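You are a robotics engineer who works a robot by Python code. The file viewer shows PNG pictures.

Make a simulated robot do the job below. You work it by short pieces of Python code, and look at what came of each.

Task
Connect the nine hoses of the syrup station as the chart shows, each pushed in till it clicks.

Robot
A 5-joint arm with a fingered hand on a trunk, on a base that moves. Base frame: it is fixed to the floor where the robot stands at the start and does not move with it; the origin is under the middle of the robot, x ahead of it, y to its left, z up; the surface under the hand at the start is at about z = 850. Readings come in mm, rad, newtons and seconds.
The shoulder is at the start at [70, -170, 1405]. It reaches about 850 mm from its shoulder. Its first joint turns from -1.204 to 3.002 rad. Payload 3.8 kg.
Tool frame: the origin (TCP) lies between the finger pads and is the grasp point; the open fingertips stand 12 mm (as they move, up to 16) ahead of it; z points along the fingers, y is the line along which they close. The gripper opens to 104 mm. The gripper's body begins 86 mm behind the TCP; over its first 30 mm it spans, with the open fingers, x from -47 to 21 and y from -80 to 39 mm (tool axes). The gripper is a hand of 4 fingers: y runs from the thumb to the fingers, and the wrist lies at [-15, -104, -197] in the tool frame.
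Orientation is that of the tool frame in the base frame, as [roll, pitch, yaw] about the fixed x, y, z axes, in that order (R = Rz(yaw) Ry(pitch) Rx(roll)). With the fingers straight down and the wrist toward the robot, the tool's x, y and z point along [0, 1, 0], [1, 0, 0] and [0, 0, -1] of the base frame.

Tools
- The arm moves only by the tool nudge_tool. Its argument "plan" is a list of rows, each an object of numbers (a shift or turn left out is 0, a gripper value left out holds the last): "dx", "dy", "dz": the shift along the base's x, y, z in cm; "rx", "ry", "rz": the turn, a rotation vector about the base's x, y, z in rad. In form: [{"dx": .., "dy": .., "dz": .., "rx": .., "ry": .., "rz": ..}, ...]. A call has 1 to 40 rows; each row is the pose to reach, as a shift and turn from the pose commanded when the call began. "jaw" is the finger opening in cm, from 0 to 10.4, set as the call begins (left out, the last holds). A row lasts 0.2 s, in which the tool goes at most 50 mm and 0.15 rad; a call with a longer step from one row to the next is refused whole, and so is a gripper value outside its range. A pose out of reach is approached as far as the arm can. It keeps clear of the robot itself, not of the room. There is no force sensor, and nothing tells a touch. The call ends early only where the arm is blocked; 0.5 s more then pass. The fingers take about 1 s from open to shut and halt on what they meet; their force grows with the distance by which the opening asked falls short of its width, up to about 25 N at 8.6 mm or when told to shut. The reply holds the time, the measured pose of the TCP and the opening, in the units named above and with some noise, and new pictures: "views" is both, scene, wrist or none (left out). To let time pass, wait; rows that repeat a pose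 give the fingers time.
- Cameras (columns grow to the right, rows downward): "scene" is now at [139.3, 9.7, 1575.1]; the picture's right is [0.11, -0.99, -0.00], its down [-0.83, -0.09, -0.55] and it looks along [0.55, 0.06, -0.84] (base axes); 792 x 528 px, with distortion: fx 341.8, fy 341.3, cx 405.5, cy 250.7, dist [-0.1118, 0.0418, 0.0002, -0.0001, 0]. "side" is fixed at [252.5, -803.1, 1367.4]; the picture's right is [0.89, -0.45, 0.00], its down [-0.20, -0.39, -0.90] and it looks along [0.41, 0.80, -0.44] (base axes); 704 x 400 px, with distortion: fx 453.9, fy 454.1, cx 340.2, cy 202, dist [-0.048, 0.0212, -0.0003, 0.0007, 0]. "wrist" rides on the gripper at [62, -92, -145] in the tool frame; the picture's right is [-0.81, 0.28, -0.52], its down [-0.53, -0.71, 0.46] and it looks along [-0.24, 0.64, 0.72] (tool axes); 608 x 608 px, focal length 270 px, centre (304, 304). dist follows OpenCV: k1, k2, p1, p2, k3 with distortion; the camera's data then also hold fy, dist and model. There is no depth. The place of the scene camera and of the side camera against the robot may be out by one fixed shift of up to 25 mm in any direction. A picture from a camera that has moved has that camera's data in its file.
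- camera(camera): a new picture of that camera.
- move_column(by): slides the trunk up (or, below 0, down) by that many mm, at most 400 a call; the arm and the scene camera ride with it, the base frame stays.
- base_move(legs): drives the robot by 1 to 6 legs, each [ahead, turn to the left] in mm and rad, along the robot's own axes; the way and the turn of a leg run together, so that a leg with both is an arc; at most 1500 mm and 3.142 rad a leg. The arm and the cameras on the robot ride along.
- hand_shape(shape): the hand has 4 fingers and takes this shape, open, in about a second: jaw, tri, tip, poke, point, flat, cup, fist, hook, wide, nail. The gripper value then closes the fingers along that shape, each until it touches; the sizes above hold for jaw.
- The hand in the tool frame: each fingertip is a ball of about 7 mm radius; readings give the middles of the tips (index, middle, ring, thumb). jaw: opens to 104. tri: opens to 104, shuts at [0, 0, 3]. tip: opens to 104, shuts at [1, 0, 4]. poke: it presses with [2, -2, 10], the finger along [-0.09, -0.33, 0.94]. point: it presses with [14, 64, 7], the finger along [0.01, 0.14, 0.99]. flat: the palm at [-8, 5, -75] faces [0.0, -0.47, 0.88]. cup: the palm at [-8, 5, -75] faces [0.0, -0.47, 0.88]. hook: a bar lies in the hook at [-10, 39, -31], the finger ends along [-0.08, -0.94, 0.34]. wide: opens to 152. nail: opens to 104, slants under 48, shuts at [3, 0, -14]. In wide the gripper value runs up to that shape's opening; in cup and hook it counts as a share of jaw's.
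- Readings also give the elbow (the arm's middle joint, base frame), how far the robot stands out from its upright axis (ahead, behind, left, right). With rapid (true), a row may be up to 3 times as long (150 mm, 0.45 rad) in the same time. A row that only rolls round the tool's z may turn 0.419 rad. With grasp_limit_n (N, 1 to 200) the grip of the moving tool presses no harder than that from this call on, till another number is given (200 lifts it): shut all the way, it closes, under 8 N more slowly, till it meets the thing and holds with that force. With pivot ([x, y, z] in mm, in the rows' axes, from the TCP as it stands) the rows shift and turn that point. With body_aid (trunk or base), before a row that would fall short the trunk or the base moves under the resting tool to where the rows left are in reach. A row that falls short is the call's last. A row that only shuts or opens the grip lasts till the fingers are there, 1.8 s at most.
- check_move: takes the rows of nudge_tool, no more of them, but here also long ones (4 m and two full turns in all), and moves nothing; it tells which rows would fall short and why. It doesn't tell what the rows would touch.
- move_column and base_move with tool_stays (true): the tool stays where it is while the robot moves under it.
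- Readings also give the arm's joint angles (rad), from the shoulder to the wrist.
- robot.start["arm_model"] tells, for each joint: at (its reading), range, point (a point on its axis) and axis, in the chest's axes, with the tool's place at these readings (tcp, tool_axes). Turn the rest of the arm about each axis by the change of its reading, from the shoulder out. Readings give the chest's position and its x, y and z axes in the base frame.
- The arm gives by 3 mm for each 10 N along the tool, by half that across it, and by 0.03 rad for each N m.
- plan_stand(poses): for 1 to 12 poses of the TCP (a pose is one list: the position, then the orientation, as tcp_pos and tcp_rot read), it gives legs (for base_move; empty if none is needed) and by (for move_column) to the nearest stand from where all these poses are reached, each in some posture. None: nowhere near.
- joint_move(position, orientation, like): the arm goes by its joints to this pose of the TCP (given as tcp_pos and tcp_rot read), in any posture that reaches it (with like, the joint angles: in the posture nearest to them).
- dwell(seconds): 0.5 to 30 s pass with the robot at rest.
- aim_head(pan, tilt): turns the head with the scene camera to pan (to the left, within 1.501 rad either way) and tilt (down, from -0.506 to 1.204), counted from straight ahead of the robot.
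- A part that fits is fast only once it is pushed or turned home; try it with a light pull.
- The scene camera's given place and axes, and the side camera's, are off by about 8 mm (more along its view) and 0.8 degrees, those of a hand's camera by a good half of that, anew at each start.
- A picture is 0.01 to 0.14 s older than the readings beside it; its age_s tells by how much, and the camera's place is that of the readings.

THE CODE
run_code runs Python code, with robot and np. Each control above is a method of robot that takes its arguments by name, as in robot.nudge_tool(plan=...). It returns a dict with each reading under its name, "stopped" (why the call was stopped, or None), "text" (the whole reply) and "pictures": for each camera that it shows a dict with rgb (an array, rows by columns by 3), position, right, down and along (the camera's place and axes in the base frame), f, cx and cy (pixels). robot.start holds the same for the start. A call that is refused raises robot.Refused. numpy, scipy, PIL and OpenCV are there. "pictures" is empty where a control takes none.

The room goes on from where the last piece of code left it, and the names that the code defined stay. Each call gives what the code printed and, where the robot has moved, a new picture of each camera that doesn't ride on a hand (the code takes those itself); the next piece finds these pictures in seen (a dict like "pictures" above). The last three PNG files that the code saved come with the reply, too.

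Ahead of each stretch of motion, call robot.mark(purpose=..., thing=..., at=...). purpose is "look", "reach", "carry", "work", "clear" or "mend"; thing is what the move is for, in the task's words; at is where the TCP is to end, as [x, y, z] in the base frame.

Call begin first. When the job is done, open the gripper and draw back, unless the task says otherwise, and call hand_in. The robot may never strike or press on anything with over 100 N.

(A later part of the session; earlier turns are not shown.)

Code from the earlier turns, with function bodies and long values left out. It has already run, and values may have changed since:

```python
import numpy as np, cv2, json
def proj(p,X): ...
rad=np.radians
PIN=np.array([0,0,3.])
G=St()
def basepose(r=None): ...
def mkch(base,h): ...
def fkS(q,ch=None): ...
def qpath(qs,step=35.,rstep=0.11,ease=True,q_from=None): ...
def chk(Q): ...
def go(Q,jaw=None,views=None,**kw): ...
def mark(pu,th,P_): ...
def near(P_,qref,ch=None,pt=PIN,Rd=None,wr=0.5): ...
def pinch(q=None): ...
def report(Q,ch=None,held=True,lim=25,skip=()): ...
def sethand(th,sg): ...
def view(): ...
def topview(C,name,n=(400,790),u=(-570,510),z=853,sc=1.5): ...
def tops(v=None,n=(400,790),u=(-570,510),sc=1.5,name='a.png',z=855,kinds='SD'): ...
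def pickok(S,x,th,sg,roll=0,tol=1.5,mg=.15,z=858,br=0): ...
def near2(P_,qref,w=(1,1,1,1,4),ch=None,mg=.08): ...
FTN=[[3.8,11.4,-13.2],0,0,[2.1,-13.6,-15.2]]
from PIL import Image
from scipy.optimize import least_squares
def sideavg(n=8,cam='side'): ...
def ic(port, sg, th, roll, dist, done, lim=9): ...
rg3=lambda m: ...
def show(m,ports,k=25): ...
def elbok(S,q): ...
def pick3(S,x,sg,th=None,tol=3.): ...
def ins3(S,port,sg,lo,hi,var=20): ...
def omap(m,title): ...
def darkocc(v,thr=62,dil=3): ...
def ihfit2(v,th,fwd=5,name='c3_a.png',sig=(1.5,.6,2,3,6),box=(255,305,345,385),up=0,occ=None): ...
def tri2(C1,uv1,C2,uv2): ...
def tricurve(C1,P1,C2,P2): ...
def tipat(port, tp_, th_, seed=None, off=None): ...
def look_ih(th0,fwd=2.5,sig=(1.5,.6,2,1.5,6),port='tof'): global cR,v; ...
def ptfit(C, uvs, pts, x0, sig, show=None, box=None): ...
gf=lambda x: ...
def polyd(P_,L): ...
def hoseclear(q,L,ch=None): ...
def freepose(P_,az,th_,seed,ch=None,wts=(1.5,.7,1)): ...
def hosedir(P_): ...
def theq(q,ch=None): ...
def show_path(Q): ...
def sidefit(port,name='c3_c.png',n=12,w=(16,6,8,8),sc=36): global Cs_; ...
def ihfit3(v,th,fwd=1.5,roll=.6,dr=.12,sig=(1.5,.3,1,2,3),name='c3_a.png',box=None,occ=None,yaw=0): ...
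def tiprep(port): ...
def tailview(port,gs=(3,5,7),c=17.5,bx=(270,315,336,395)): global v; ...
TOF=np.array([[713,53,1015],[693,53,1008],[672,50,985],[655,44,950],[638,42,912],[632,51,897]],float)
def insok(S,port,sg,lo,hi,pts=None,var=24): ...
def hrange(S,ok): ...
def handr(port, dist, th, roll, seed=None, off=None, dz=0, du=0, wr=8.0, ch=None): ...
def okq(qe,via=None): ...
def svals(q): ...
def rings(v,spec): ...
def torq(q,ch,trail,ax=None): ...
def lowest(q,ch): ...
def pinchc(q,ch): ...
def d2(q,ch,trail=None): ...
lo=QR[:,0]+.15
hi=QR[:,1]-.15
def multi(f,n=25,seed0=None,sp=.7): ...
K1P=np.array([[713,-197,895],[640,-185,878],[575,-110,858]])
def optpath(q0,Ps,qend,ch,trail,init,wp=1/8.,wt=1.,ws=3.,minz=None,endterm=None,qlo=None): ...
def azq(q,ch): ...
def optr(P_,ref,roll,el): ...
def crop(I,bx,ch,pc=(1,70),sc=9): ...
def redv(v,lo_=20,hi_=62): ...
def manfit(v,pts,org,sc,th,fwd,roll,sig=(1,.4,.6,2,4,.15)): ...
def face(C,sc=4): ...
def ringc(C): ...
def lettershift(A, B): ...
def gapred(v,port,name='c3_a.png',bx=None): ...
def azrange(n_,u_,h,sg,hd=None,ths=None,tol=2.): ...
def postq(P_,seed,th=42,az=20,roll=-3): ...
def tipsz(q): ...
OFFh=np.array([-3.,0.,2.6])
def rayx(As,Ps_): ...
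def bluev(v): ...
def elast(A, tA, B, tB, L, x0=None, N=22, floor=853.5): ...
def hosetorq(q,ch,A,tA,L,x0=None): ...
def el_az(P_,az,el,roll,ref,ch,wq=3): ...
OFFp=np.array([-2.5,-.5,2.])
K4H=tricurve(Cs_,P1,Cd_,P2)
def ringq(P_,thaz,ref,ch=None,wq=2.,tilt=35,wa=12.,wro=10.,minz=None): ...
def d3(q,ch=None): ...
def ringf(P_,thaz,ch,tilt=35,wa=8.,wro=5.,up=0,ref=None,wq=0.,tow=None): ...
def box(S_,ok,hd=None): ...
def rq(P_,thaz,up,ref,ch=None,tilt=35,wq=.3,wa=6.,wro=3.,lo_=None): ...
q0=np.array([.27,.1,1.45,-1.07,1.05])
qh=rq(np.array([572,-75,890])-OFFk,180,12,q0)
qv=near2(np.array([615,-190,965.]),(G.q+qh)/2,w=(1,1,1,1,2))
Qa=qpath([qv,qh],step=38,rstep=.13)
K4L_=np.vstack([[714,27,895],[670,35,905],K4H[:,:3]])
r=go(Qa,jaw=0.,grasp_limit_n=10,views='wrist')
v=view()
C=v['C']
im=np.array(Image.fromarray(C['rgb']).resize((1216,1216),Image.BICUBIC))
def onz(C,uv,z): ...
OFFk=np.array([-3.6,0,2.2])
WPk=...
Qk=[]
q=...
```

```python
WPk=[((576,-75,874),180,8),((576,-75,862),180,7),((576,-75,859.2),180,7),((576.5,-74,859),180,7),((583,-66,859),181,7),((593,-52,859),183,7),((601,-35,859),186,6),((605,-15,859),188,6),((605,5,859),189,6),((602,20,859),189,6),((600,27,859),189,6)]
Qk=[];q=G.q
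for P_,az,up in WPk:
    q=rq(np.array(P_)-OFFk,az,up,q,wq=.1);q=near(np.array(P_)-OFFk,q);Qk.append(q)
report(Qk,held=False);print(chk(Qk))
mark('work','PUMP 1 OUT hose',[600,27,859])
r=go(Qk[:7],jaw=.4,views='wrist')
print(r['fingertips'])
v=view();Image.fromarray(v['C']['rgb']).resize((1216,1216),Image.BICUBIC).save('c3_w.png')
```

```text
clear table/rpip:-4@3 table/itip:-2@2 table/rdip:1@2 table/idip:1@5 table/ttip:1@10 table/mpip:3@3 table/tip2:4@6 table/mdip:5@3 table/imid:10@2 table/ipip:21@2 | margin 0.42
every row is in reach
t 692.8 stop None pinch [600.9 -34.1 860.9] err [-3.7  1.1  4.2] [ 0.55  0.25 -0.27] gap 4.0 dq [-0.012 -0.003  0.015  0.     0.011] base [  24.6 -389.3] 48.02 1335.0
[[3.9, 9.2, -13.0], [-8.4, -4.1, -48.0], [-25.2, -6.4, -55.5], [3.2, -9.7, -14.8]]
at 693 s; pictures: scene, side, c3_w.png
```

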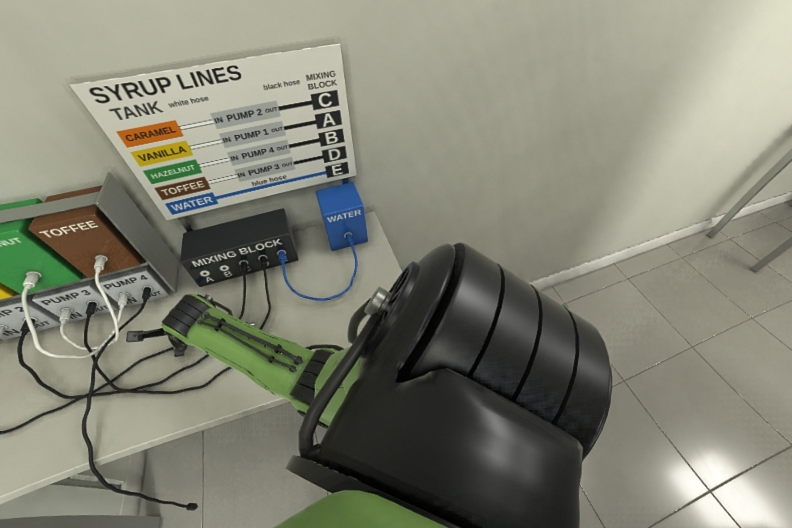

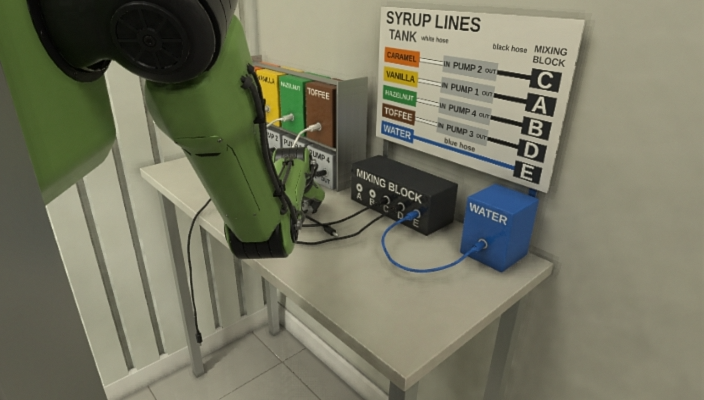

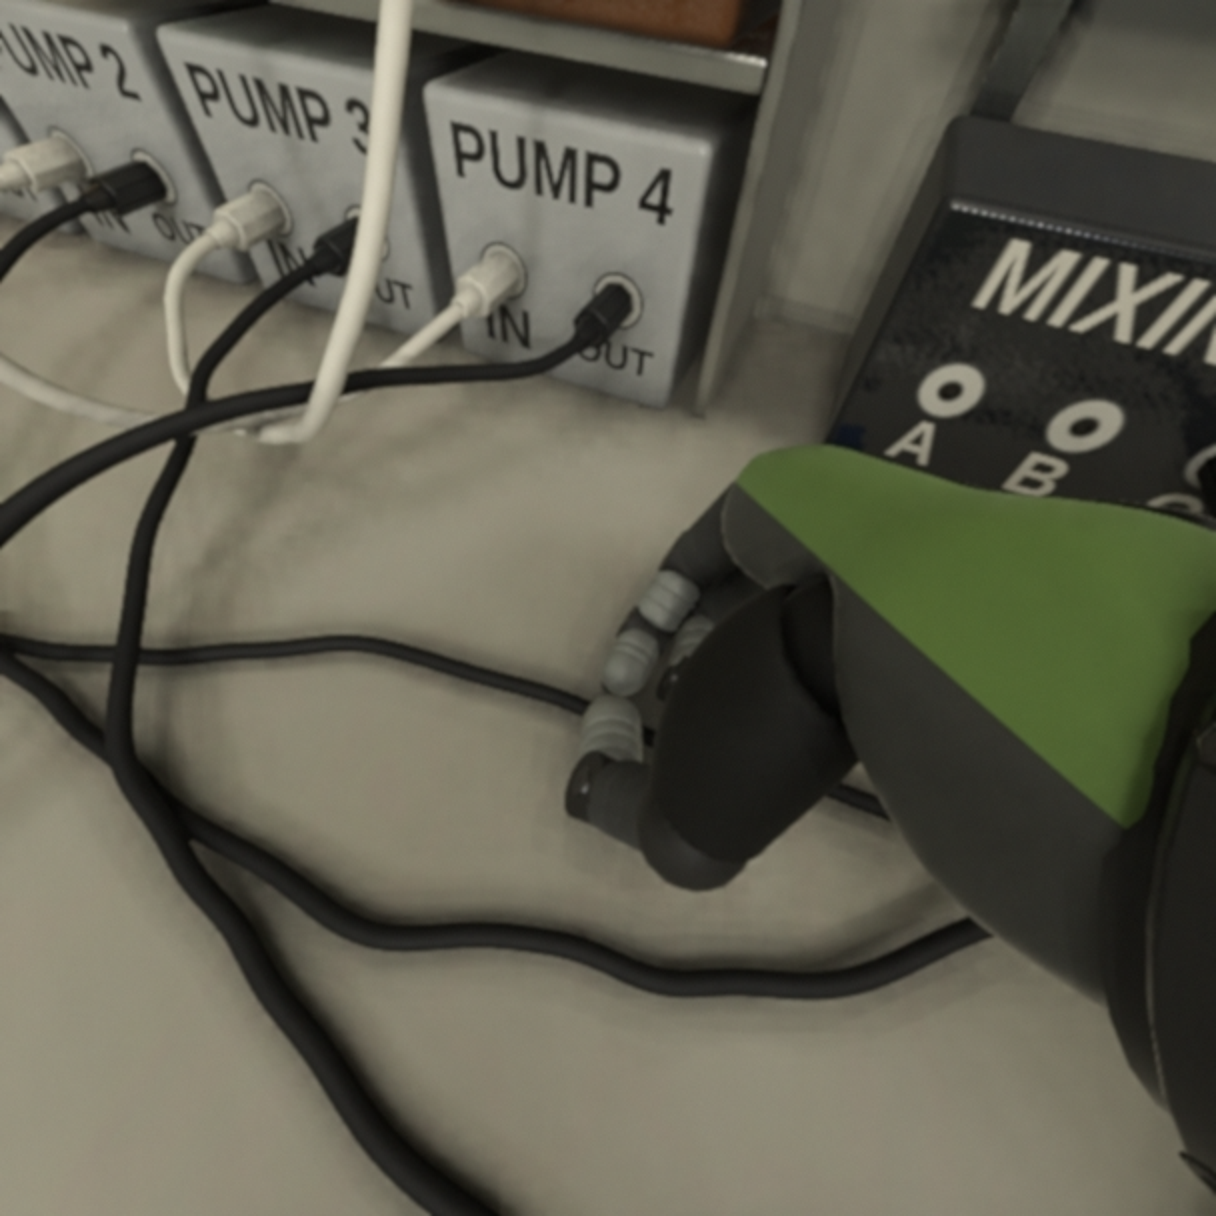

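```python
Qk2=[near(pinch(q)+[0,0,.6],q) for q in Qk[7:]]
r=go(Qk2,views='wrist')
v=view();Image.fromarray(v['C']['rgb']).resize((1216,1216),Image.BICUBIC).save('c3_w.png')
Cs=sideavg(4);Cc=sideavg(4,'scene')
Image.fromarray(np.vstack([topview(C_,None,n=(470,720),u=(-260,160),sc=3,z=856) for C_ in (Cc,Cs)])).save('c3_top.png')
```

```text
t 694.1 stop None pinch [599.9  27.1 861.2] err [-3.8  0.1  3.8] [-0.04  0.24 -0.01] gap 3.6 dq [-0.01  -0.004  0.014 -0.007  0.003] base [  24.6 -389.3] 48.02 1335.0
at 694 s; pictures: scene, side, c3_w.png, c3_top.png
```

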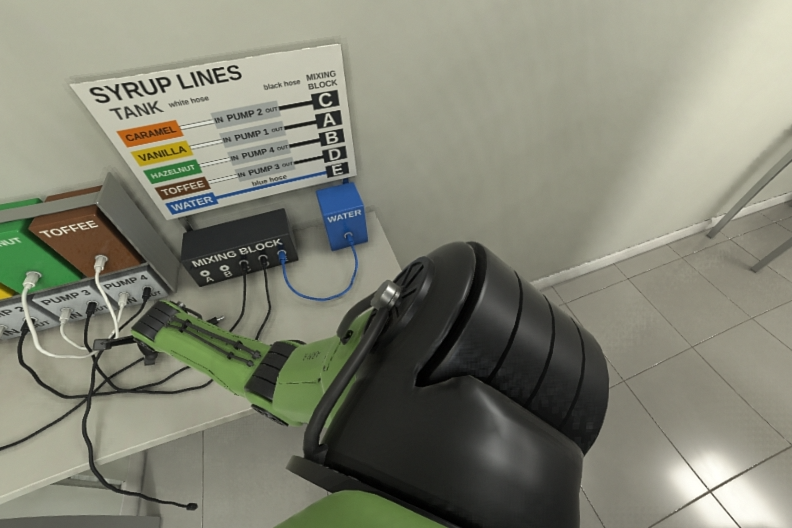

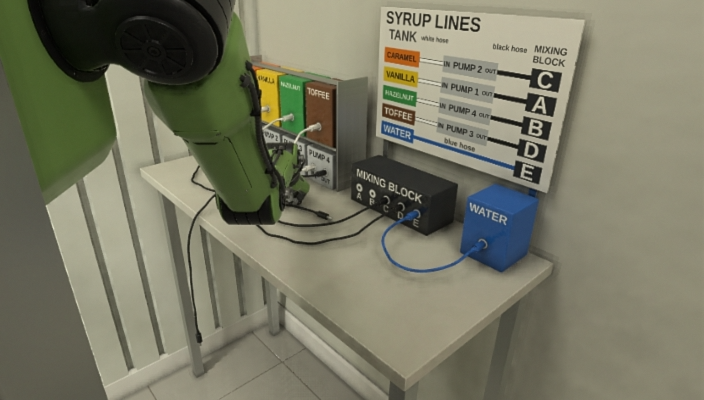

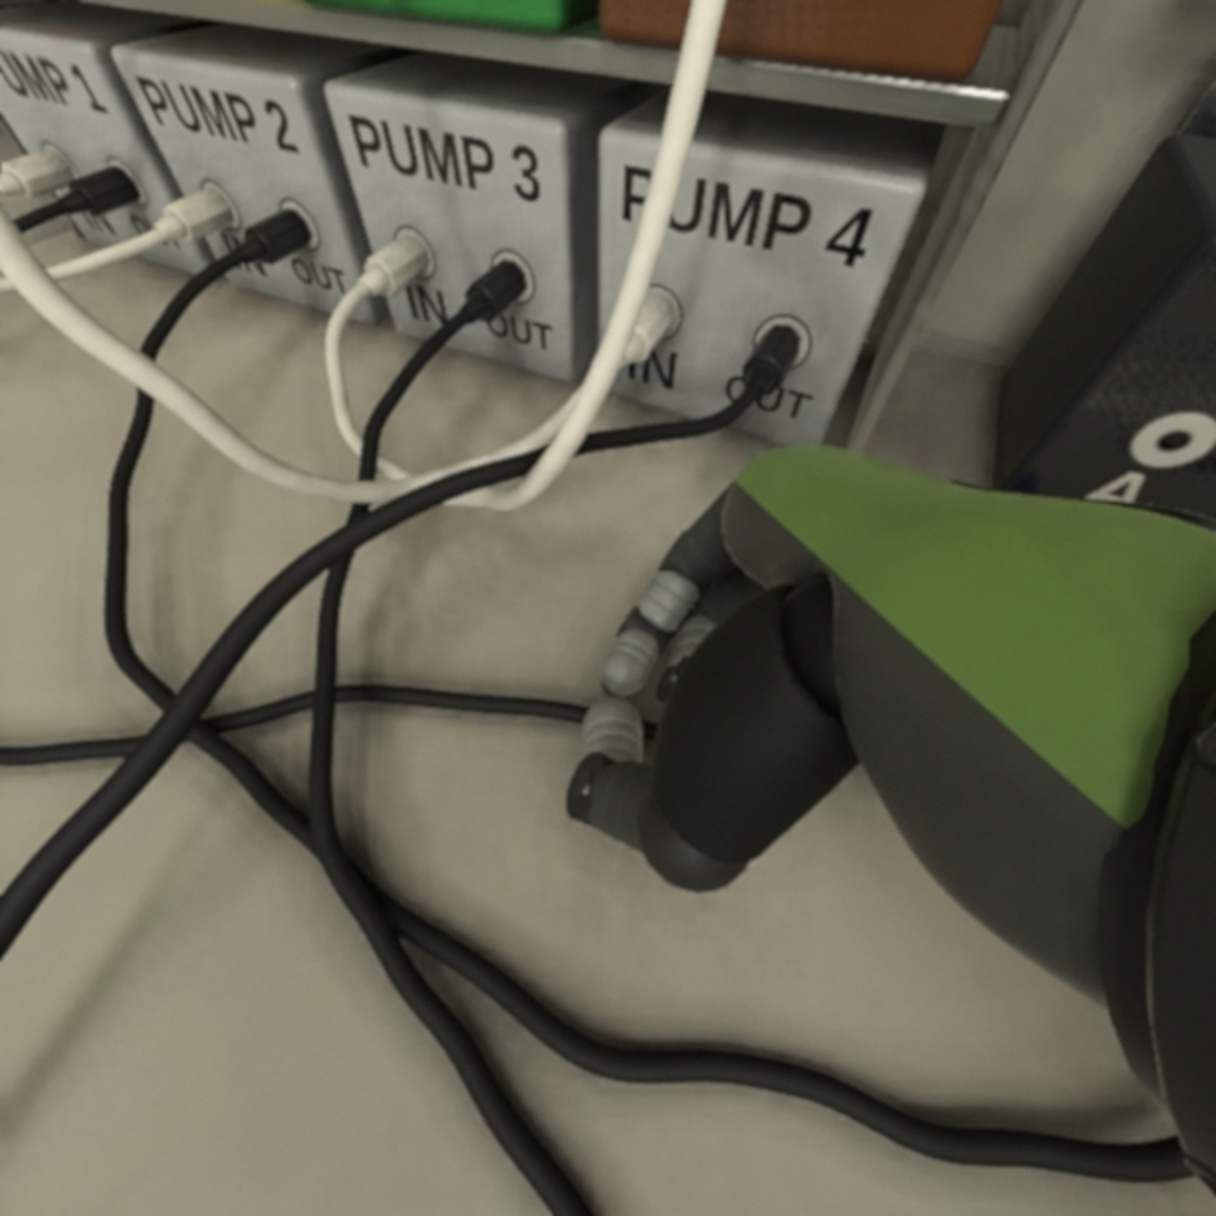

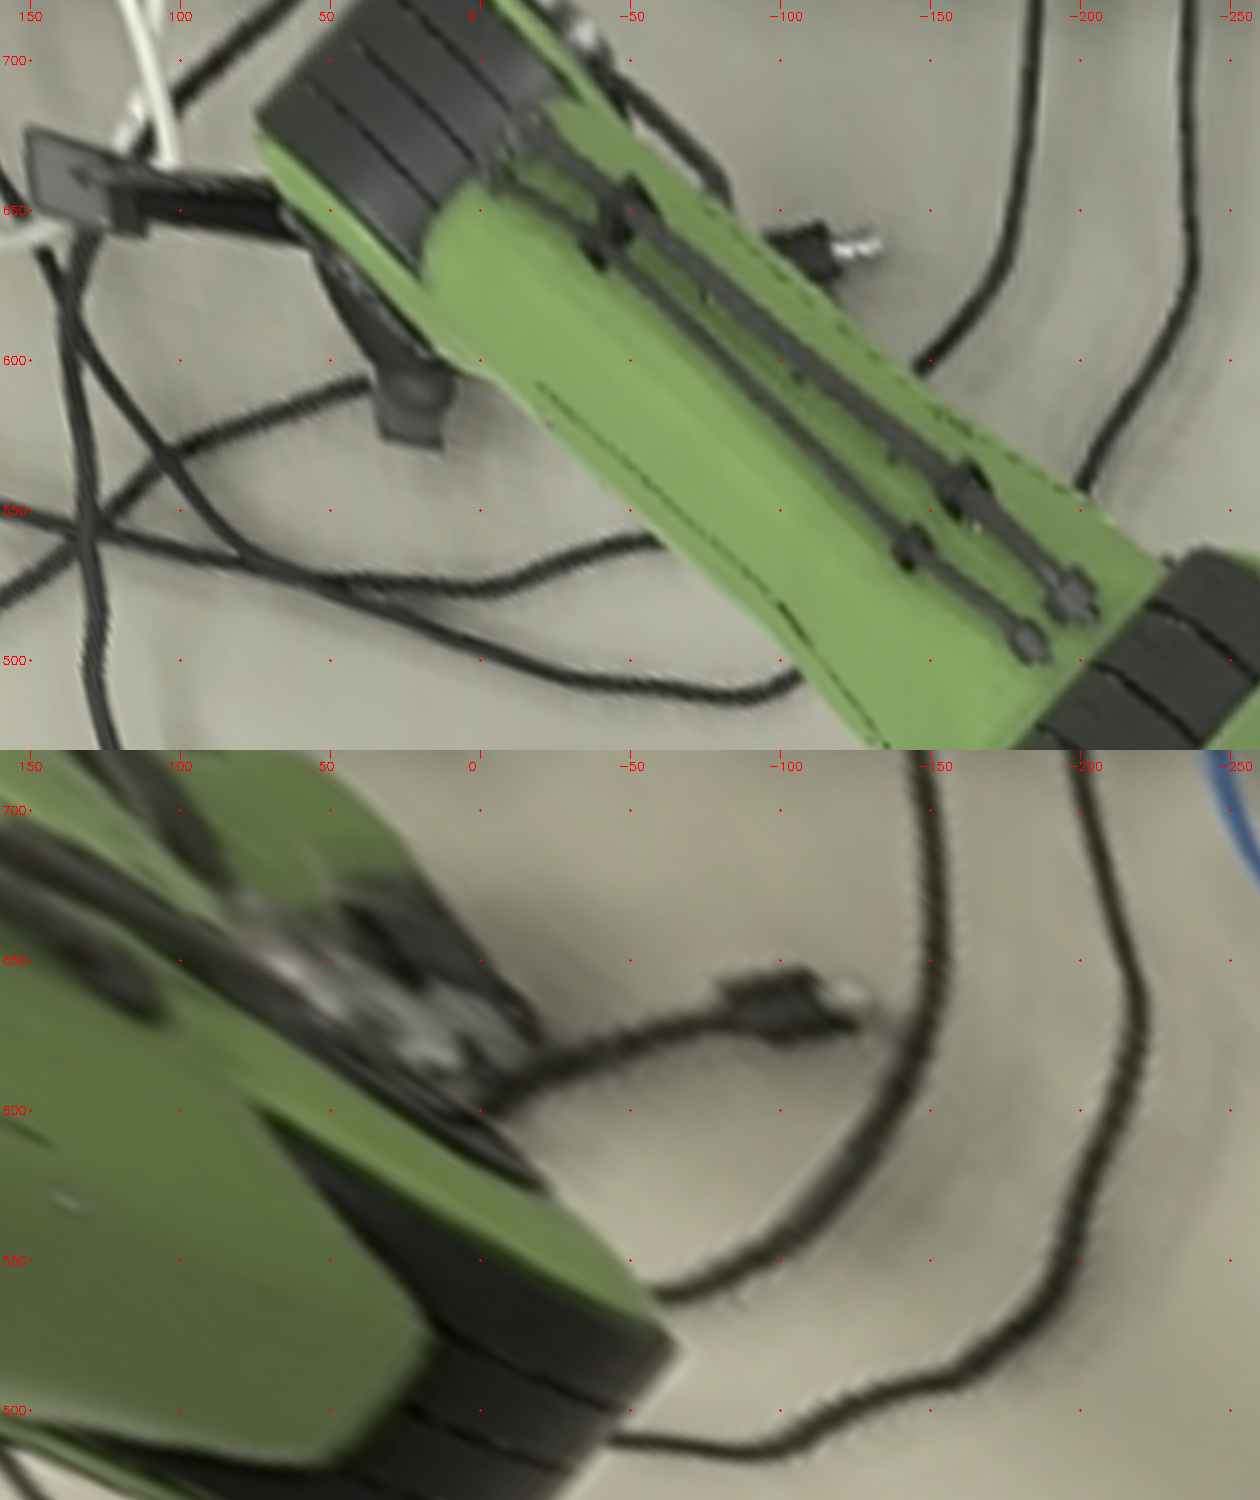

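```python
S3=np.array([[n_,u_,rad(hd),h] for n_ in range(-60,201,10) for u_ in range(-520,-240,10) for hd in range(96,125,4) for h in range(1385,1486,20)])
okB,RB=insok(S3,'B',-1,21,40);okA,RA=insok(S3,'A',-1,21,40)
def anypick(S_,n_,u_,azs,ths=(45,48,51)):
    return {az:np.any([pick3(S_,(n_,u_,az),-1,th=t_) for t_ in ths],0) for az in azs}
Sx=S3[okB|okA];bB=okB[okB|okA];bA=okA[okB|okA]
p4=anypick(Sx,500,-450,(-110,-100,-90,-80));p2=anypick(Sx,632,-110,(-95,-86,-75))
print(len(Sx),bB.sum(),bA.sum(),(bA&bB).sum())
for i in np.nonzero(bB)[0]:
    s=Sx[i];a4=[az for az in p4 if p4[az][i]];a2=[az for az in p2 if p2[az][i]]
    if a4 and abs(s[0]-25)<=60: print(s[:2],round(np.degrees(s[2])),s[3],'A' if bA[i] else '-',a4,a2,RB[okB|okA][i].round())
```

```text
20.] 104 1425.0 - [-90] [] [32. 33. 22. 22.]
[  60. -420.] 108 1445.0 - [-90] [] [34. 35. 23. 22.]
[  60. -420.] 112 1465.0 - [-90] [] [35. 36. 24. 23.]
[  60. -420.] 112 1485.0 - [-90] [] [35. 37. 23. 22.]
[  60. -420.] 116 1485.0 - [-90] [] [36. 37. 24. 23.]
[  60. -410.] 104 1425.0 - [-90] [] [33. 34. 23. 23.]
[  60. -410.] 104 1445.0 - [-90] [] [33. 34. 22. 21.]
[  60. -410.] 108 1445.0 - [-90] [] [35. 35. 24. 23.]
[  60. -410.] 108 1465.0 - [-90] [] [35. 36. 23. 22.]
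[  60. -410.] 112 1465.0 - [-90] [] [36. 37. 25. 24.]
[  60. -410.] 112 1485.0 - [-90] [] [36. 37. 23. 23.]
[  60. -410.] 116 1485.0 - [-90] [] [37. 38. 25. 24.]
[  60. -400.] 104 1445.0 - [-90] [] [34. 35. 23. 22.]
[  60. -400.] 108 1445.0 - [-90] [-86] [36. 36. 25. 24.]
[  60. -400.] 108 1465.0 - [-90] [] [36. 37. 24. 23.]
[  60. -400.] 112 1465.0 - [-90] [-75] [37. 38. 26. 25.]
[  60. -400.] 112 1485.0 - [-90] [] [37. 38. 24. 24.]
[  60. -400.] 116 1485.0 - [-90] [] [38. 39. 26. 25.]
[  60. -390.] 108 1465.0 - [-90] [] [37. 38. 25. 24.]
[  60. -390.] 112 1465.0 A [-90] [-75] [38. 39. 27. 26.]
[  60. -390.] 112 1485.0 - [-90] [] [38. 39. 25. 24.]
[  60. -390.] 116 1465.0 A [-90] [-75] [39. 40. 28. 28.]
[  60. -390.] 116 1485.0 A [-90] [] [39. 40. 27. 26.]
[  60. -380.] 108 1465.0 - [-90] [] [38. 39. 26. 25.]
[  60. -380.] 112 1465.0 A [-90] [-75] [39. 40. 28. 27.]
[  60. -370.] 100 1465.0 - [-100] [] [36. 37. 22. 21.]
[  60. -360.] 100 1465.0 - [-100] [] [37. 38. 23. 22.]
[  60. -350.] 96 1445.0 - [-100] [] [36. 37. 23. 22.]
[  60. -350.] 100 1465.0 - [-100] [] [38. 39. 24. 23.]
[  60. -350.] 100 1485.0 - [-100] [] [38. 40. 23. 22.]
[  60. -340.] 96 1445.0 - [-100] [] [37. 38. 24. 23.]
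[  60. -340.] 96 1465.0 - [-100] [] [37. 39. 23. 21.]
[  60. -340.] 100 1465.0 - [-100] [] [39. 40. 25. 24.]
[  60. -330.] 96 1445.0 - [-100] [] [38. 39. 25. 24.]
[  60. -330.] 96 1465.0 - [-100] [] [38. 39. 24. 23.]
[  60. -320.] 96 1445.0 - [-100] [] [39. 40. 26. 25.]
[  70. -490.] 120 1445.0 - [-80] [] [31. 32. 22. 22.]
[  70. -480.] 120 1445.0 - [-80] [] [32. 33. 23. 23.]
[  70. -480.] 120 1465.0 - [-80] [] [32. 33. 22. 21.]
[  70. -480.] 124 1465.0 - [-80] [] [33. 34. 23. 22.]
[  70. -470.] 120 1445.0 - [-80] [] [33. 34. 24. 24.]
[  70. -470.] 120 1465.0 - [-80] [] [33. 34. 23. 22.]
[  70. -470.] 124 1465.0 - [-80] [] [34. 35. 24. 23.]
[  70. -460.] 120 1465.0 - [-80] [] [34. 35. 24. 23.]
[  70. -460.] 124 1465.0 - [-80] [] [35. 36. 25. 24.]
[  70. -450.] 124 1465.0 - [-80] [] [36. 36. 26. 25.]
[  70. -440.] 112 1465.0 - [-90] [] [34. 35. 23. 22.]
[  70. -440.] 116 1485.0 - [-90] [] [35. 36. 23. 22.]
[  70. -440.] 124 1465.0 A [-80] [] [37. 37. 27. 26.]
[  70. -430.] 104 1425.0 - [-90] [] [32. 32. 22. 21.]
[  70. -430.] 108 1445.0 - [-90] [] [33. 34. 23. 22.]
[  70. -430.] 112 1465.0 - [-90] [] [35. 36. 24. 23.]
[  70. -430.] 112 1485.0 - [-90] [] [35. 36. 22. 22.]
[  70. -430.] 116 1485.0 - [-90] [] [36. 37. 24. 23.]
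[  70. -420.] 104 1425.0 - [-90] [] [33. 33. 23. 22.]
[  70. -420.] 108 1445.0 - [-90] [] [34. 35. 24. 23.]
[  70. -420.] 108 1465.0 - [-90] [] [35. 36. 23. 22.]
[  70. -420.] 112 1465.0 - [-90] [] [36. 37. 25. 24.]
[  70. -420.] 112 1485.0 - [-90] [] [36. 37. 23. 22.]
[  70. -420.] 116 1485.0 - [-90] [] [37. 38. 25. 24.]
[  70. -410.] 108 1445.0 - [-90] [] [35. 36. 25. 24.]
[  70. -410.] 108 1465.0 - [-90] [] [35. 36. 24. 23.]
[  70. -410.] 112 1465.0 - [-90] [] [37. 37. 26. 25.]
[  70. -410.] 112 1485.0 - [-90] [] [37. 38. 24. 23.]
[  70. -410.] 116 1465.0 A [-90] [-75] [38. 38. 27. 26.]
[  70. -410.] 116 1485.0 - [-90] [] [38. 39. 26. 25.]
[  70. -410.] 120 1485.0 - [-90] [] [39. 40. 27. 26.]
[  70. -400.] 108 1465.0 - [-90] [] [36. 37. 25. 24.]
[  70. -400.] 112 1465.0 A [-90] [-75] [37. 38. 26. 26.]
[  70. -400.] 112 1485.0 - [-90] [] [38. 39. 25. 24.]
[  70. -400.] 116 1465.0 A [-90] [-75] [38. 39. 28. 27.]
[  70. -400.] 116 1485.0 A [-90] [] [39. 40. 27. 26.]
[  70. -390.] 112 1465.0 A [-90] [-75] [38. 39. 27. 27.]
[  70. -390.] 112 1485.0 - [-90] [] [39. 40. 26. 25.]
[  70. -380.] 104 1485.0 - [-100] [] [38. 39. 23. 22.]
[  70. -370.] 96 1425.0 - [-100] [] [34. 35. 23. 22.]
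[  70. -370.] 100 1465.0 - [-100] [] [37. 38. 23. 22.]
[  70. -370.] 104 1485.0 - [-100] [] [39. 40. 24. 23.]
[  70. -360.] 96 1425.0 - [-100] [] [35. 36. 24. 23.]
[  70. -360.] 96 1445.0 - [-100] [] [35. 37. 23. 22.]
[  70. -360.] 100 1465.0 - [-100] [] [38. 39. 24. 23.]
[  70. -360.] 100 1485.0 - [-100] [] [38. 40. 23. 22.]
[  70. -350.] 96 1445.0 - [-100] [] [36. 38. 24. 23.]
[  70. -350.] 96 1465.0 - [-100] [] [37. 38. 22. 21.]
[  70. -350.] 100 1465.0 - [-100] [] [38. 40. 25. 24.]
[  70. -340.] 96 1445.0 - [-100] [] [37. 39. 25. 24.]
[  70. -340.] 96 1465.0 - [-100] [] [38. 39. 24. 22.]
[  70. -330.] 96 1445.0 - [-100] [] [38. 39. 26. 25.]
[  80. -500.] 120 1445.0 - [-80] [] [31. 31. 22. 21.]
[  80. -500.] 124 1465.0 - [-80] [] [32. 32. 22. 21.]
[  80. -490.] 120 1445.0 - [-80] [] [32. 32. 23. 22.]
[  80. -490.] 124 1465.0 - [-80] [] [33. 33. 23. 22.]
[  80. -480.] 120 1445.0 - [-80] [] [32. 33. 24. 23.]
[  80. -480.] 120 1465.0 - [-80] [] [33. 33. 23. 22.]
[  80. -480.] 124 1465.0 - [-80] [] [33. 34. 24. 23.]
[  80. -470.] 124 1465.0 - [-80] [] [34. 35. 25. 24.]
[  80. -460.] 124 1465.0 - [-80] [] [35. 36. 26. 25.]
[  80. -450.] 108 1425.0 - [-90] [] [32. 32. 23. 22.]
[  80. -450.] 112 1465.0 - [-90] [] [34. 34. 22. 21.]
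[  80. -450.] 116 1485.0 - [-90] [] [35. 36. 23. 22.]
[  80. -450.] 124 1465.0 A [-80] [] [36. 37. 27. 26.]
[  80. -440.] 108 1445.0 - [-90] [] [33. 34. 22. 21.]
[  80. -440.] 112 1445.0 - [-90] [-75] [34. 35. 24. 24.]
[  80. -440.] 112 1465.0 - [-90] [] [34. 35. 23. 22.]
[  80. -440.] 112 1485.0 - [-90] [] [35. 36. 22. 21.]
[  80. -440.] 116 1485.0 - [-90] [] [36. 37. 24. 23.]
[  80. -430.] 104 1425.0 - [-90] [] [32. 33. 22. 22.]
[  80. -430.] 108 1445.0 - [-90] [] [34. 35. 23. 22.]
[  80. -430.] 108 1465.0 - [-90] [] [34. 35. 22. 21.]
[  80. -430.] 112 1465.0 - [-90] [] [35. 36. 24. 23.]
[  80. -430.] 112 1485.0 - [-90] [] [36. 37. 23. 22.]
[  80. -430.] 116 1465.0 - [-90] [-75] [36. 37. 26. 25.]
[  80. -430.] 116 1485.0 - [-90] [] [37. 38. 25. 24.]
[  80. -420.] 108 1445.0 - [-90] [] [35. 35. 24. 24.]
[  80. -420.] 112 1465.0 - [-90] [] [36. 37. 25. 24.]
[  80. -420.] 112 1485.0 - [-90] [] [37. 38. 24. 23.]
[  80. -420.] 116 1465.0 A [-90] [-75] [37. 38. 27. 26.]
[  80. -420.] 116 1485.0 - [-90] [] [38. 38. 26. 25.]
[  80. -420.] 120 1485.0 A [-90] [] [38. 39. 27. 26.]
[  80. -410.] 108 1445.0 - [-90] [-86] [36. 36. 25. 25.]
[  80. -410.] 112 1465.0 - [-90] [] [37. 38. 26. 25.]
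[  80. -410.] 112 1485.0 - [-90] [] [38. 39. 25. 24.]
[  80. -410.] 116 1465.0 A [-90] [-75] [38. 39. 28. 27.]
[  80. -410.] 116 1485.0 A [-90] [] [38. 39. 27. 26.]
[  80. -410.] 120 1485.0 A [-90] [] [39. 40. 28. 27.]
[  80. -400.] 104 1485.0 - [-100] [] [37. 38. 22. 21.]
[  80. -400.] 112 1465.0 A [-90] [-75] [38. 39. 27. 26.]
[  80. -400.] 112 1485.0 - [-90] [] [38. 39. 26. 25.]
[  80. -390.] 100 1445.0 - [-100] [] [35. 36. 23. 22.]
[  80. -390.] 104 1485.0 - [-100] [] [38. 39. 23. 22.]
[  80. -390.] 112 1465.0 A [-90] [-75] [39. 40. 28. 27.]
[  80. -380.] 96 1425.0 - [-100] [] [34. 35. 22. 22.]
[  80. -380.] 100 1445.0 - [-100] [] [36. 37. 24. 23.]
[  80. -380.] 100 1465.0 - [-100] [] [36. 38. 23. 22.]
[  80. -380.] 104 1485.0 - [-100] [] [38. 40. 24. 23.]
[  80. -370.] 96 1425.0 - [-100] [] [35. 36. 24. 23.]
[  80. -370.] 96 1445.0 - [-100] [] [35. 36. 22. 21.]
[  80. -370.] 100 1445.0 - [-100] [] [37. 38. 25. 24.]
[  80. -370.] 100 1465.0 - [-100] [] [37. 39. 24. 23.]
[  80. -370.] 100 1485.0 - [-100] [] [38. 40. 23. 22.]
[  80. -360.] 96 1425.0 - [-100] [] [36. 37. 25. 24.]
[  80. -360.] 96 1445.0 - [-100] [] [36. 37. 23. 22.]
[  80. -360.] 100 1445.0 - [-100] [] [38. 39. 26. 25.]
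[  80. -360.] 100 1465.0 - [-100] [] [38. 39. 25. 24.]
[  80. -350.] 96 1445.0 - [-100] [] [37. 38. 24. 23.]
[  80. -350.] 100 1445.0 A [-100] [] [39. 40. 27. 26.]
[  80. -340.] 96 1445.0 - [-100] [] [38. 39. 26. 24.]
at 694 s; pictures: none, as the robot has not moved
```

```python
sethand(48,-1)
bb=basepose()[0]
for hd,h in [(100,1400),(104,1425),(104,1380),(108,1440)]:
    ch=mkch([bb[0],bb[1],rad(hd)],h);S1=np.array([[bb[0],bb[1],rad(hd),h]])
    print('---',hd,h,'B',insok(S1,'B',-1,15,45)[1].round(),'pick az K4',azrange(500,-450,h,-1,hd) if False else '')
    for az in (90,120):
        for c,q in multi(ringf(np.array((470,103,873.)),az,ch,up=10,wro=10),n=10,seed0=np.array([.17,.63,1.31,-1.86,2.85]),sp=.6)[:2]:
            print('ring',az,round(c,2),d3(q,ch))
    for az in (-90,-100):
        ok,q,res=pickok(S1,np.array([500,-450,az]),48,-1,roll=-3,tol=3);print('pick',az,ok,res.round(1),d2(q[0],ch))
```

```text
--- 100 1400 B [[32. 33. 23. nan]] pick az K4 
ring 90 0.74 q [ 0.63  0.5   0.5  -1.64  2.85] pinch [470. 103. 873.] thumb az 99 up 6 tilt 16 (toward 30) low 864 sv 50
ring 120 0.0 q [ 0.31  0.52  1.02 -1.65  2.69] pinch [470. 103. 873.] thumb az 120 up 10 tilt 21 (toward 56) low 863 sv 90
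pick -90 [False] [-4.1] q [-1.03  0.63  1.67 -1.6   1.79] pinch [ 512. -442.  862.] az 99 el -71 roll -5 low 852 sv 123
pick -100 [False] [-16.1] q [-1.    0.69  1.63 -1.62  1.86] pinch [ 548. -420.  872.] az 82 el -69 roll -11 low 858 sv 120
--- 104 1425 B [[33. 34. 23. 23.]] pick az K4 
ring 90 1.81 q [ 0.54  0.53  0.5  -1.54  2.85] pinch [470. 103. 873.] thumb az 104 up 5 tilt 18 (toward 31) low 864 sv 51
ring 120 0.0 q [ 0.24  0.55  0.96 -1.54  2.81] pinch [470. 103. 873.] thumb az 120 up 10 tilt 25 (toward 51) low 863 sv 86
pick -90 [False] [-3.3] q [-0.99  0.55  1.54 -1.51  1.81] pinch [ 510. -443.  861.] az 100 el -71 roll -4 low 851 sv 125
pick -100 [False] [-15.] q [-0.97  0.61  1.49 -1.53  1.87] pinch [ 545. -422.  870.] az 83 el -69 roll -10 low 857 sv 121
--- 104 1380 B [[nan nan nan nan]] pick az K4 
ring 90 1.08 q [ 0.61  0.56  0.5  -1.74  2.85] pinch [470. 103. 873.] thumb az 98 up 0 tilt 16 (toward 10) low 865 sv 56
ring 120 0.0 q [ 0.17  0.59  1.19 -1.7   2.85] pinch [470. 103. 873.] thumb az 120 up 9 tilt 29 (toward 47) low 863 sv 105
ring 120 0.85 q [ 0.61  0.59  0.5  -1.74  2.36] pinch [470. 103. 873.] thumb az 120 up -3 tilt 3 (toward -58) low 865 sv 57
pick -90 [False] [-9.1] q [-1.14  0.66  1.74 -1.58  1.9 ] pinch [ 525. -429.  864.] az 97 el -70 roll -7 low 853 sv 120
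pick -100 [False] [-21.7] q [-1.12  0.74  1.69 -1.57  1.98] pinch [ 561. -401.  871.] az 84 el -66 roll -13 low 857 sv 116
--- 108 1440 B [[34. 35. 24. 23.]] pick az K4 
ring 90 3.22 q [ 0.46  0.56  0.5  -1.48  2.85] pinch [470. 103. 873.] thumb az 109 up 3 tilt 20 (toward 29) low 865 sv 52
ring 120 0.04 q [ 0.22  0.57  0.87 -1.49  2.85] pinch [470. 103. 873.] thumb az 120 up 7 tilt 26 (toward 45) low 864 sv 79
pick -90 [False] [-3.8] q [-0.98  0.51  1.45 -1.45  1.83] pinch [ 511. -442.  861.] az 99 el -71 roll -4 low 851 sv 124
pick -100 [False] [-15.5] q [-0.96  0.56  1.4  -1.46  1.9 ] pinch [ 546. -420.  869.] az 83 el -69 roll -10 low 856 sv 119
at 694 s; pictures: none, as the robot has not moved
```

```python
P0=pinch(G.q);Ql=[];q=G.q
for d_ in [(0,0,1),(0,0,2),(0,0,3.5),(0,-1,8),(-2,-5,20),(-6,-14,40),(-10,-24,60)]:
    q=near(P0+d_,q);Ql.append(q)
print([hoseclear(q,K4L_) for q in Ql],[hoseclear(q,TOF) for q in Ql],chk(Ql))
mark('clear','PUMP 1 OUT hose',pinch(Ql[-1]))
r=go(Ql,views='wrist')
v=view();Image.fromarray(v['C']['rgb']).resize((1216,1216),Image.BICUBIC).save('c3_w.png')
Cs=sideavg(4);Cc=sideavg(4,'scene')
Image.fromarray(np.vstack([topview(C_,None,n=(400,720),u=(-260,460),sc=2,z=856) for C_ in (Cc,Cs)])).save('c3_top.png')
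```

```text
[(18, 'ipip'), (17, 'ipip'), (16, 'ipip'), (13, 'ipip'), (12, 'ipip'), (23, 'imid'), (36, 'idip')] [(24, 'imcp'), (24, 'imcp'), (23, 'ipip'), (21, 'ipip'), (17, 'ipip'), (19, 'imid'), (30, 'idip')] every row is in reach
t 696.0 stop None pinch [589.4   1.  920.1] err [-4.3 -1.9  2.8] [ 0.41  0.37 -0.24] gap 3.6 dq [-0.015 -0.002  0.013  0.002  0.009] base [  24.6 -389.3] 48.02 1335.0
at 696 s; pictures: scene, side, c3_w.png, c3_top.png
```

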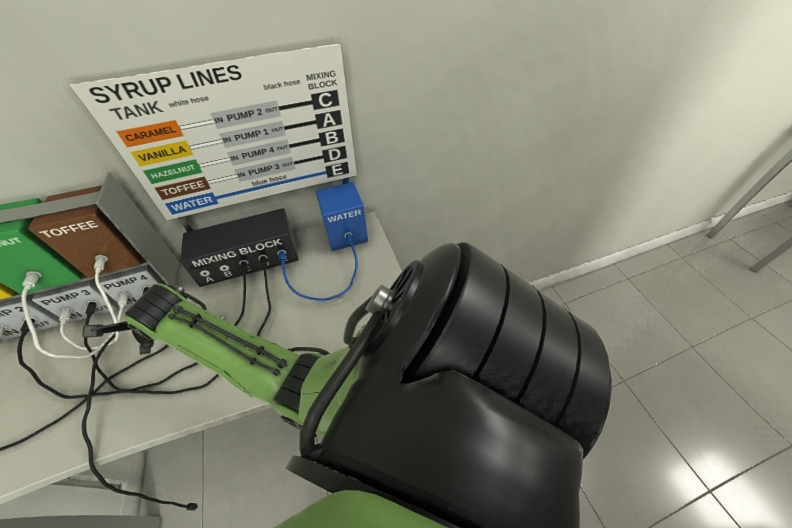

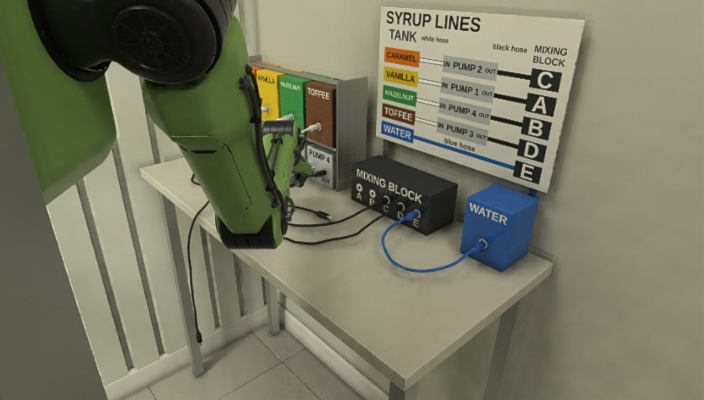

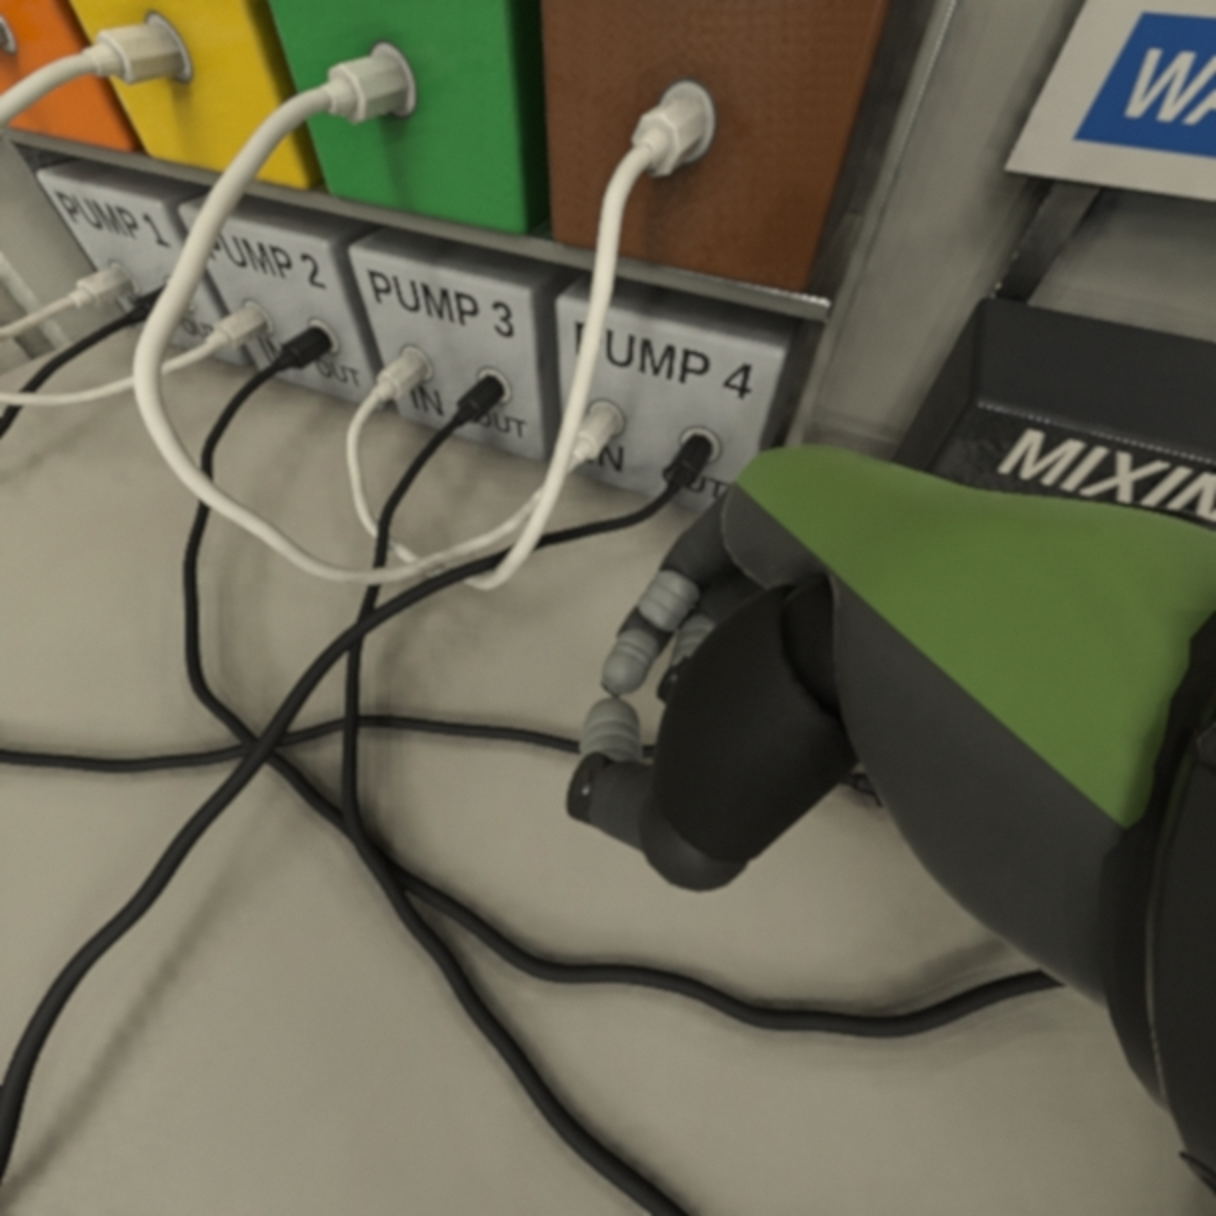

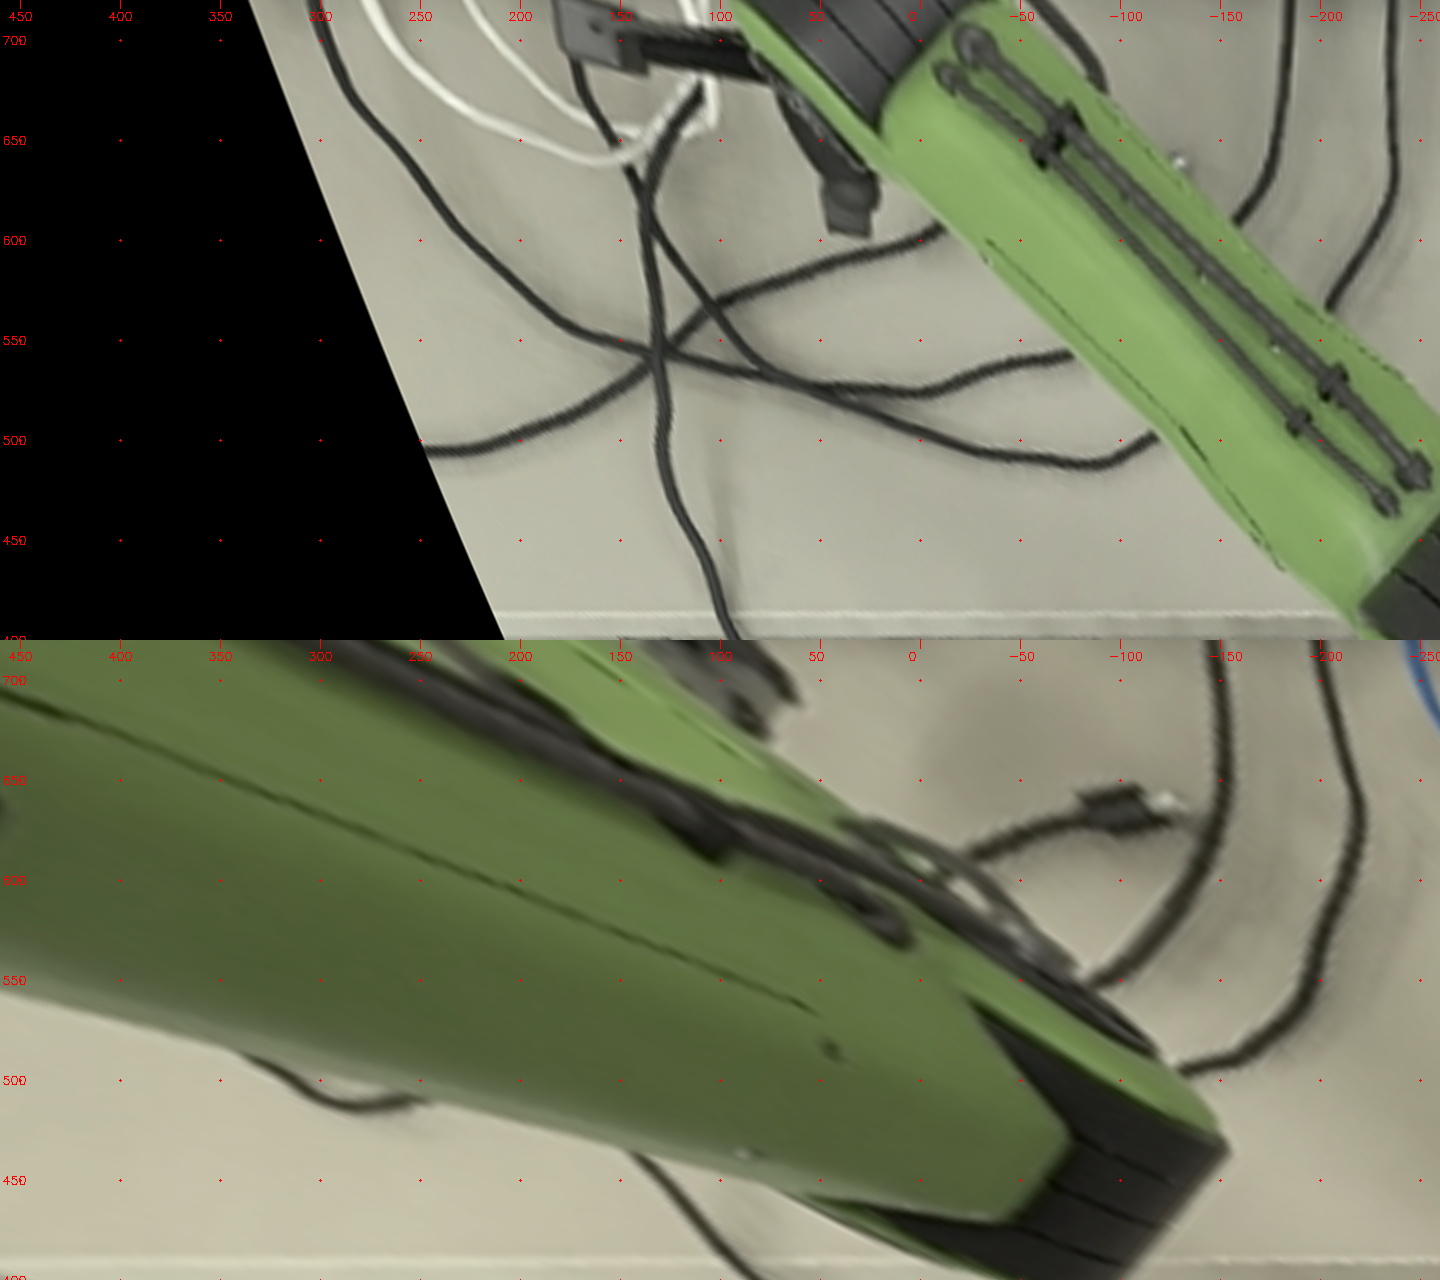

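```python
chN=mkch([bb[0],bb[1],rad(104)],1425)
LOOP=np.array([650,30,908.])
def rem(P_): return 676+36-64-np.linalg.norm(np.array(P_)-LOOP)
def tang(P_,hang=1.):
    d=np.array(P_,float)-LOOP;d/=np.linalg.norm(d);h_=d*[1,1,0];h_/=np.linalg.norm(h_);t=d*.5+h_*.5+np.array([0,0,-.3*hang]);return t/np.linalg.norm(t)
def ringpath(q0,Ps,Ts,qend,ch,init,wp=1/6.,wn=1/14.,ws=3.,minz=862):
    n=len(Ps)
    def f(x):
        K=x.reshape(n,5);A=np.vstack([q0,K]+([qend] if qend is not None else []));o=[]
        for q,P_,T_ in zip(K,Ps,Ts):
            p_,R=fkS(q,ch);ang=np.degrees(np.arccos(np.clip(-R[:,0]@T_,-1,1)))
            o+=list((p_+R@PIN-P_)*wp)+[max(0,ang-15)*wn,max(0,minz-lowest(q,ch))/3,max(0,45-svals(q))/5,max(0,np.degrees(np.arccos(-R[2,2]))-60)/10]
        o+=list((np.diff(A,axis=0)*ws*.5).ravel())+list((np.diff(A,2,axis=0)*ws*.5).ravel())
        return np.array(o)
    l_=lo.copy();l_[0]=-.98;l_[2]=.55
    so=least_squares(f,np.clip(init,l_+.01,hi-.01).ravel(),bounds=(np.tile(l_,n),np.tile(hi,n)),max_nfev=80);return so.x.reshape(n,5)
qs=rq([468,103,872],113,8,np.array([.24,.55,.96,-1.54,2.81]),chN,wro=8);print(d3(qs,chN))
Ps=np.array([(445,50,905),(430,-40,960),(430,-140,1020),(440,-230,1070),(480,-290,1100),(525,-290,1070),(535,-250,980),(535,-200,890)],float)
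Ts=[tang(P_) for P_ in Ps];Ts[-1]=np.array([-.1,-1,-.1]);Ts[-2]=np.array([-.15,-.95,-.25]);Ts=[t/np.linalg.norm(t) for t in Ts]
init=np.array([qs+(np.array([-.5,.55,1.6,-1.5,1.9])-qs)*t for t in np.linspace(.1,1,len(Ps))])
K=ringpath(qs,Ps,Ts,None,chN,init)
for q,T_ in zip(K,Ts):
    R=fkS(q,chN)[1];print(d3(q,chN),'ang %d rem %d'%(np.degrees(np.arccos(-R[:,0]@T_)),rem(pinchc(q,chN))))
```

```text
q [ 0.35  0.54  0.8  -1.57  2.84] pinch [468. 103. 872.] thumb az 113 up 8 tilt 22 (toward 42) low 863 sv 72
q [ 0.05  0.56  1.33 -1.82  2.85] pinch [445.  50. 905.] thumb az 120 up 4 tilt 24 (toward 39) low 896 sv 116 ang 32 rem 441
q [-0.45  0.71  1.96 -1.86  2.85] pinch [430. -40. 959.] thumb az 141 up 1 tilt 27 (toward 54) low 951 sv 118 ang 35 rem 411
q [-0.96  1.04  2.34 -1.86  2.4 ] pinch [ 430. -139. 1015.] thumb az -171 up -13 tilt 13 (toward 0) low 1001 sv 66 ang 61 rem 350
q [-0.98  1.    2.36 -1.86  0.57] pinch [ 437. -202. 1025.] thumb az -105 up 35 tilt 66 (toward -33) low 998 sv 70 ang 136 rem 311
q [-0.98  0.91  2.18 -1.86 -0.07] pinch [ 486. -245. 1015.] thumb az -109 up 66 tilt 87 (toward -25) low 964 sv 93 ang 160 rem 310
q [-0.98  0.95  1.97 -1.86  0.4 ] pinch [ 540. -264. 1006.] thumb az -131 up 43 tilt 89 (toward -41) low 962 sv 103 ang 135 rem 319
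q [-0.98  0.93  1.94 -1.86  1.81] pinch [ 537. -246.  971.] thumb az -158 up -14 tilt 45 (toward -53) low 955 sv 104 ang 58 rem 342
q [-0.79  0.77  1.71 -1.58  2.52] pinch [ 535. -200.  890.] thumb az 161 up -16 tilt 16 (toward -13) low 874 sv 114 ang 12 rem 390
at 696 s; pictures: none, as the robot has not moved
```

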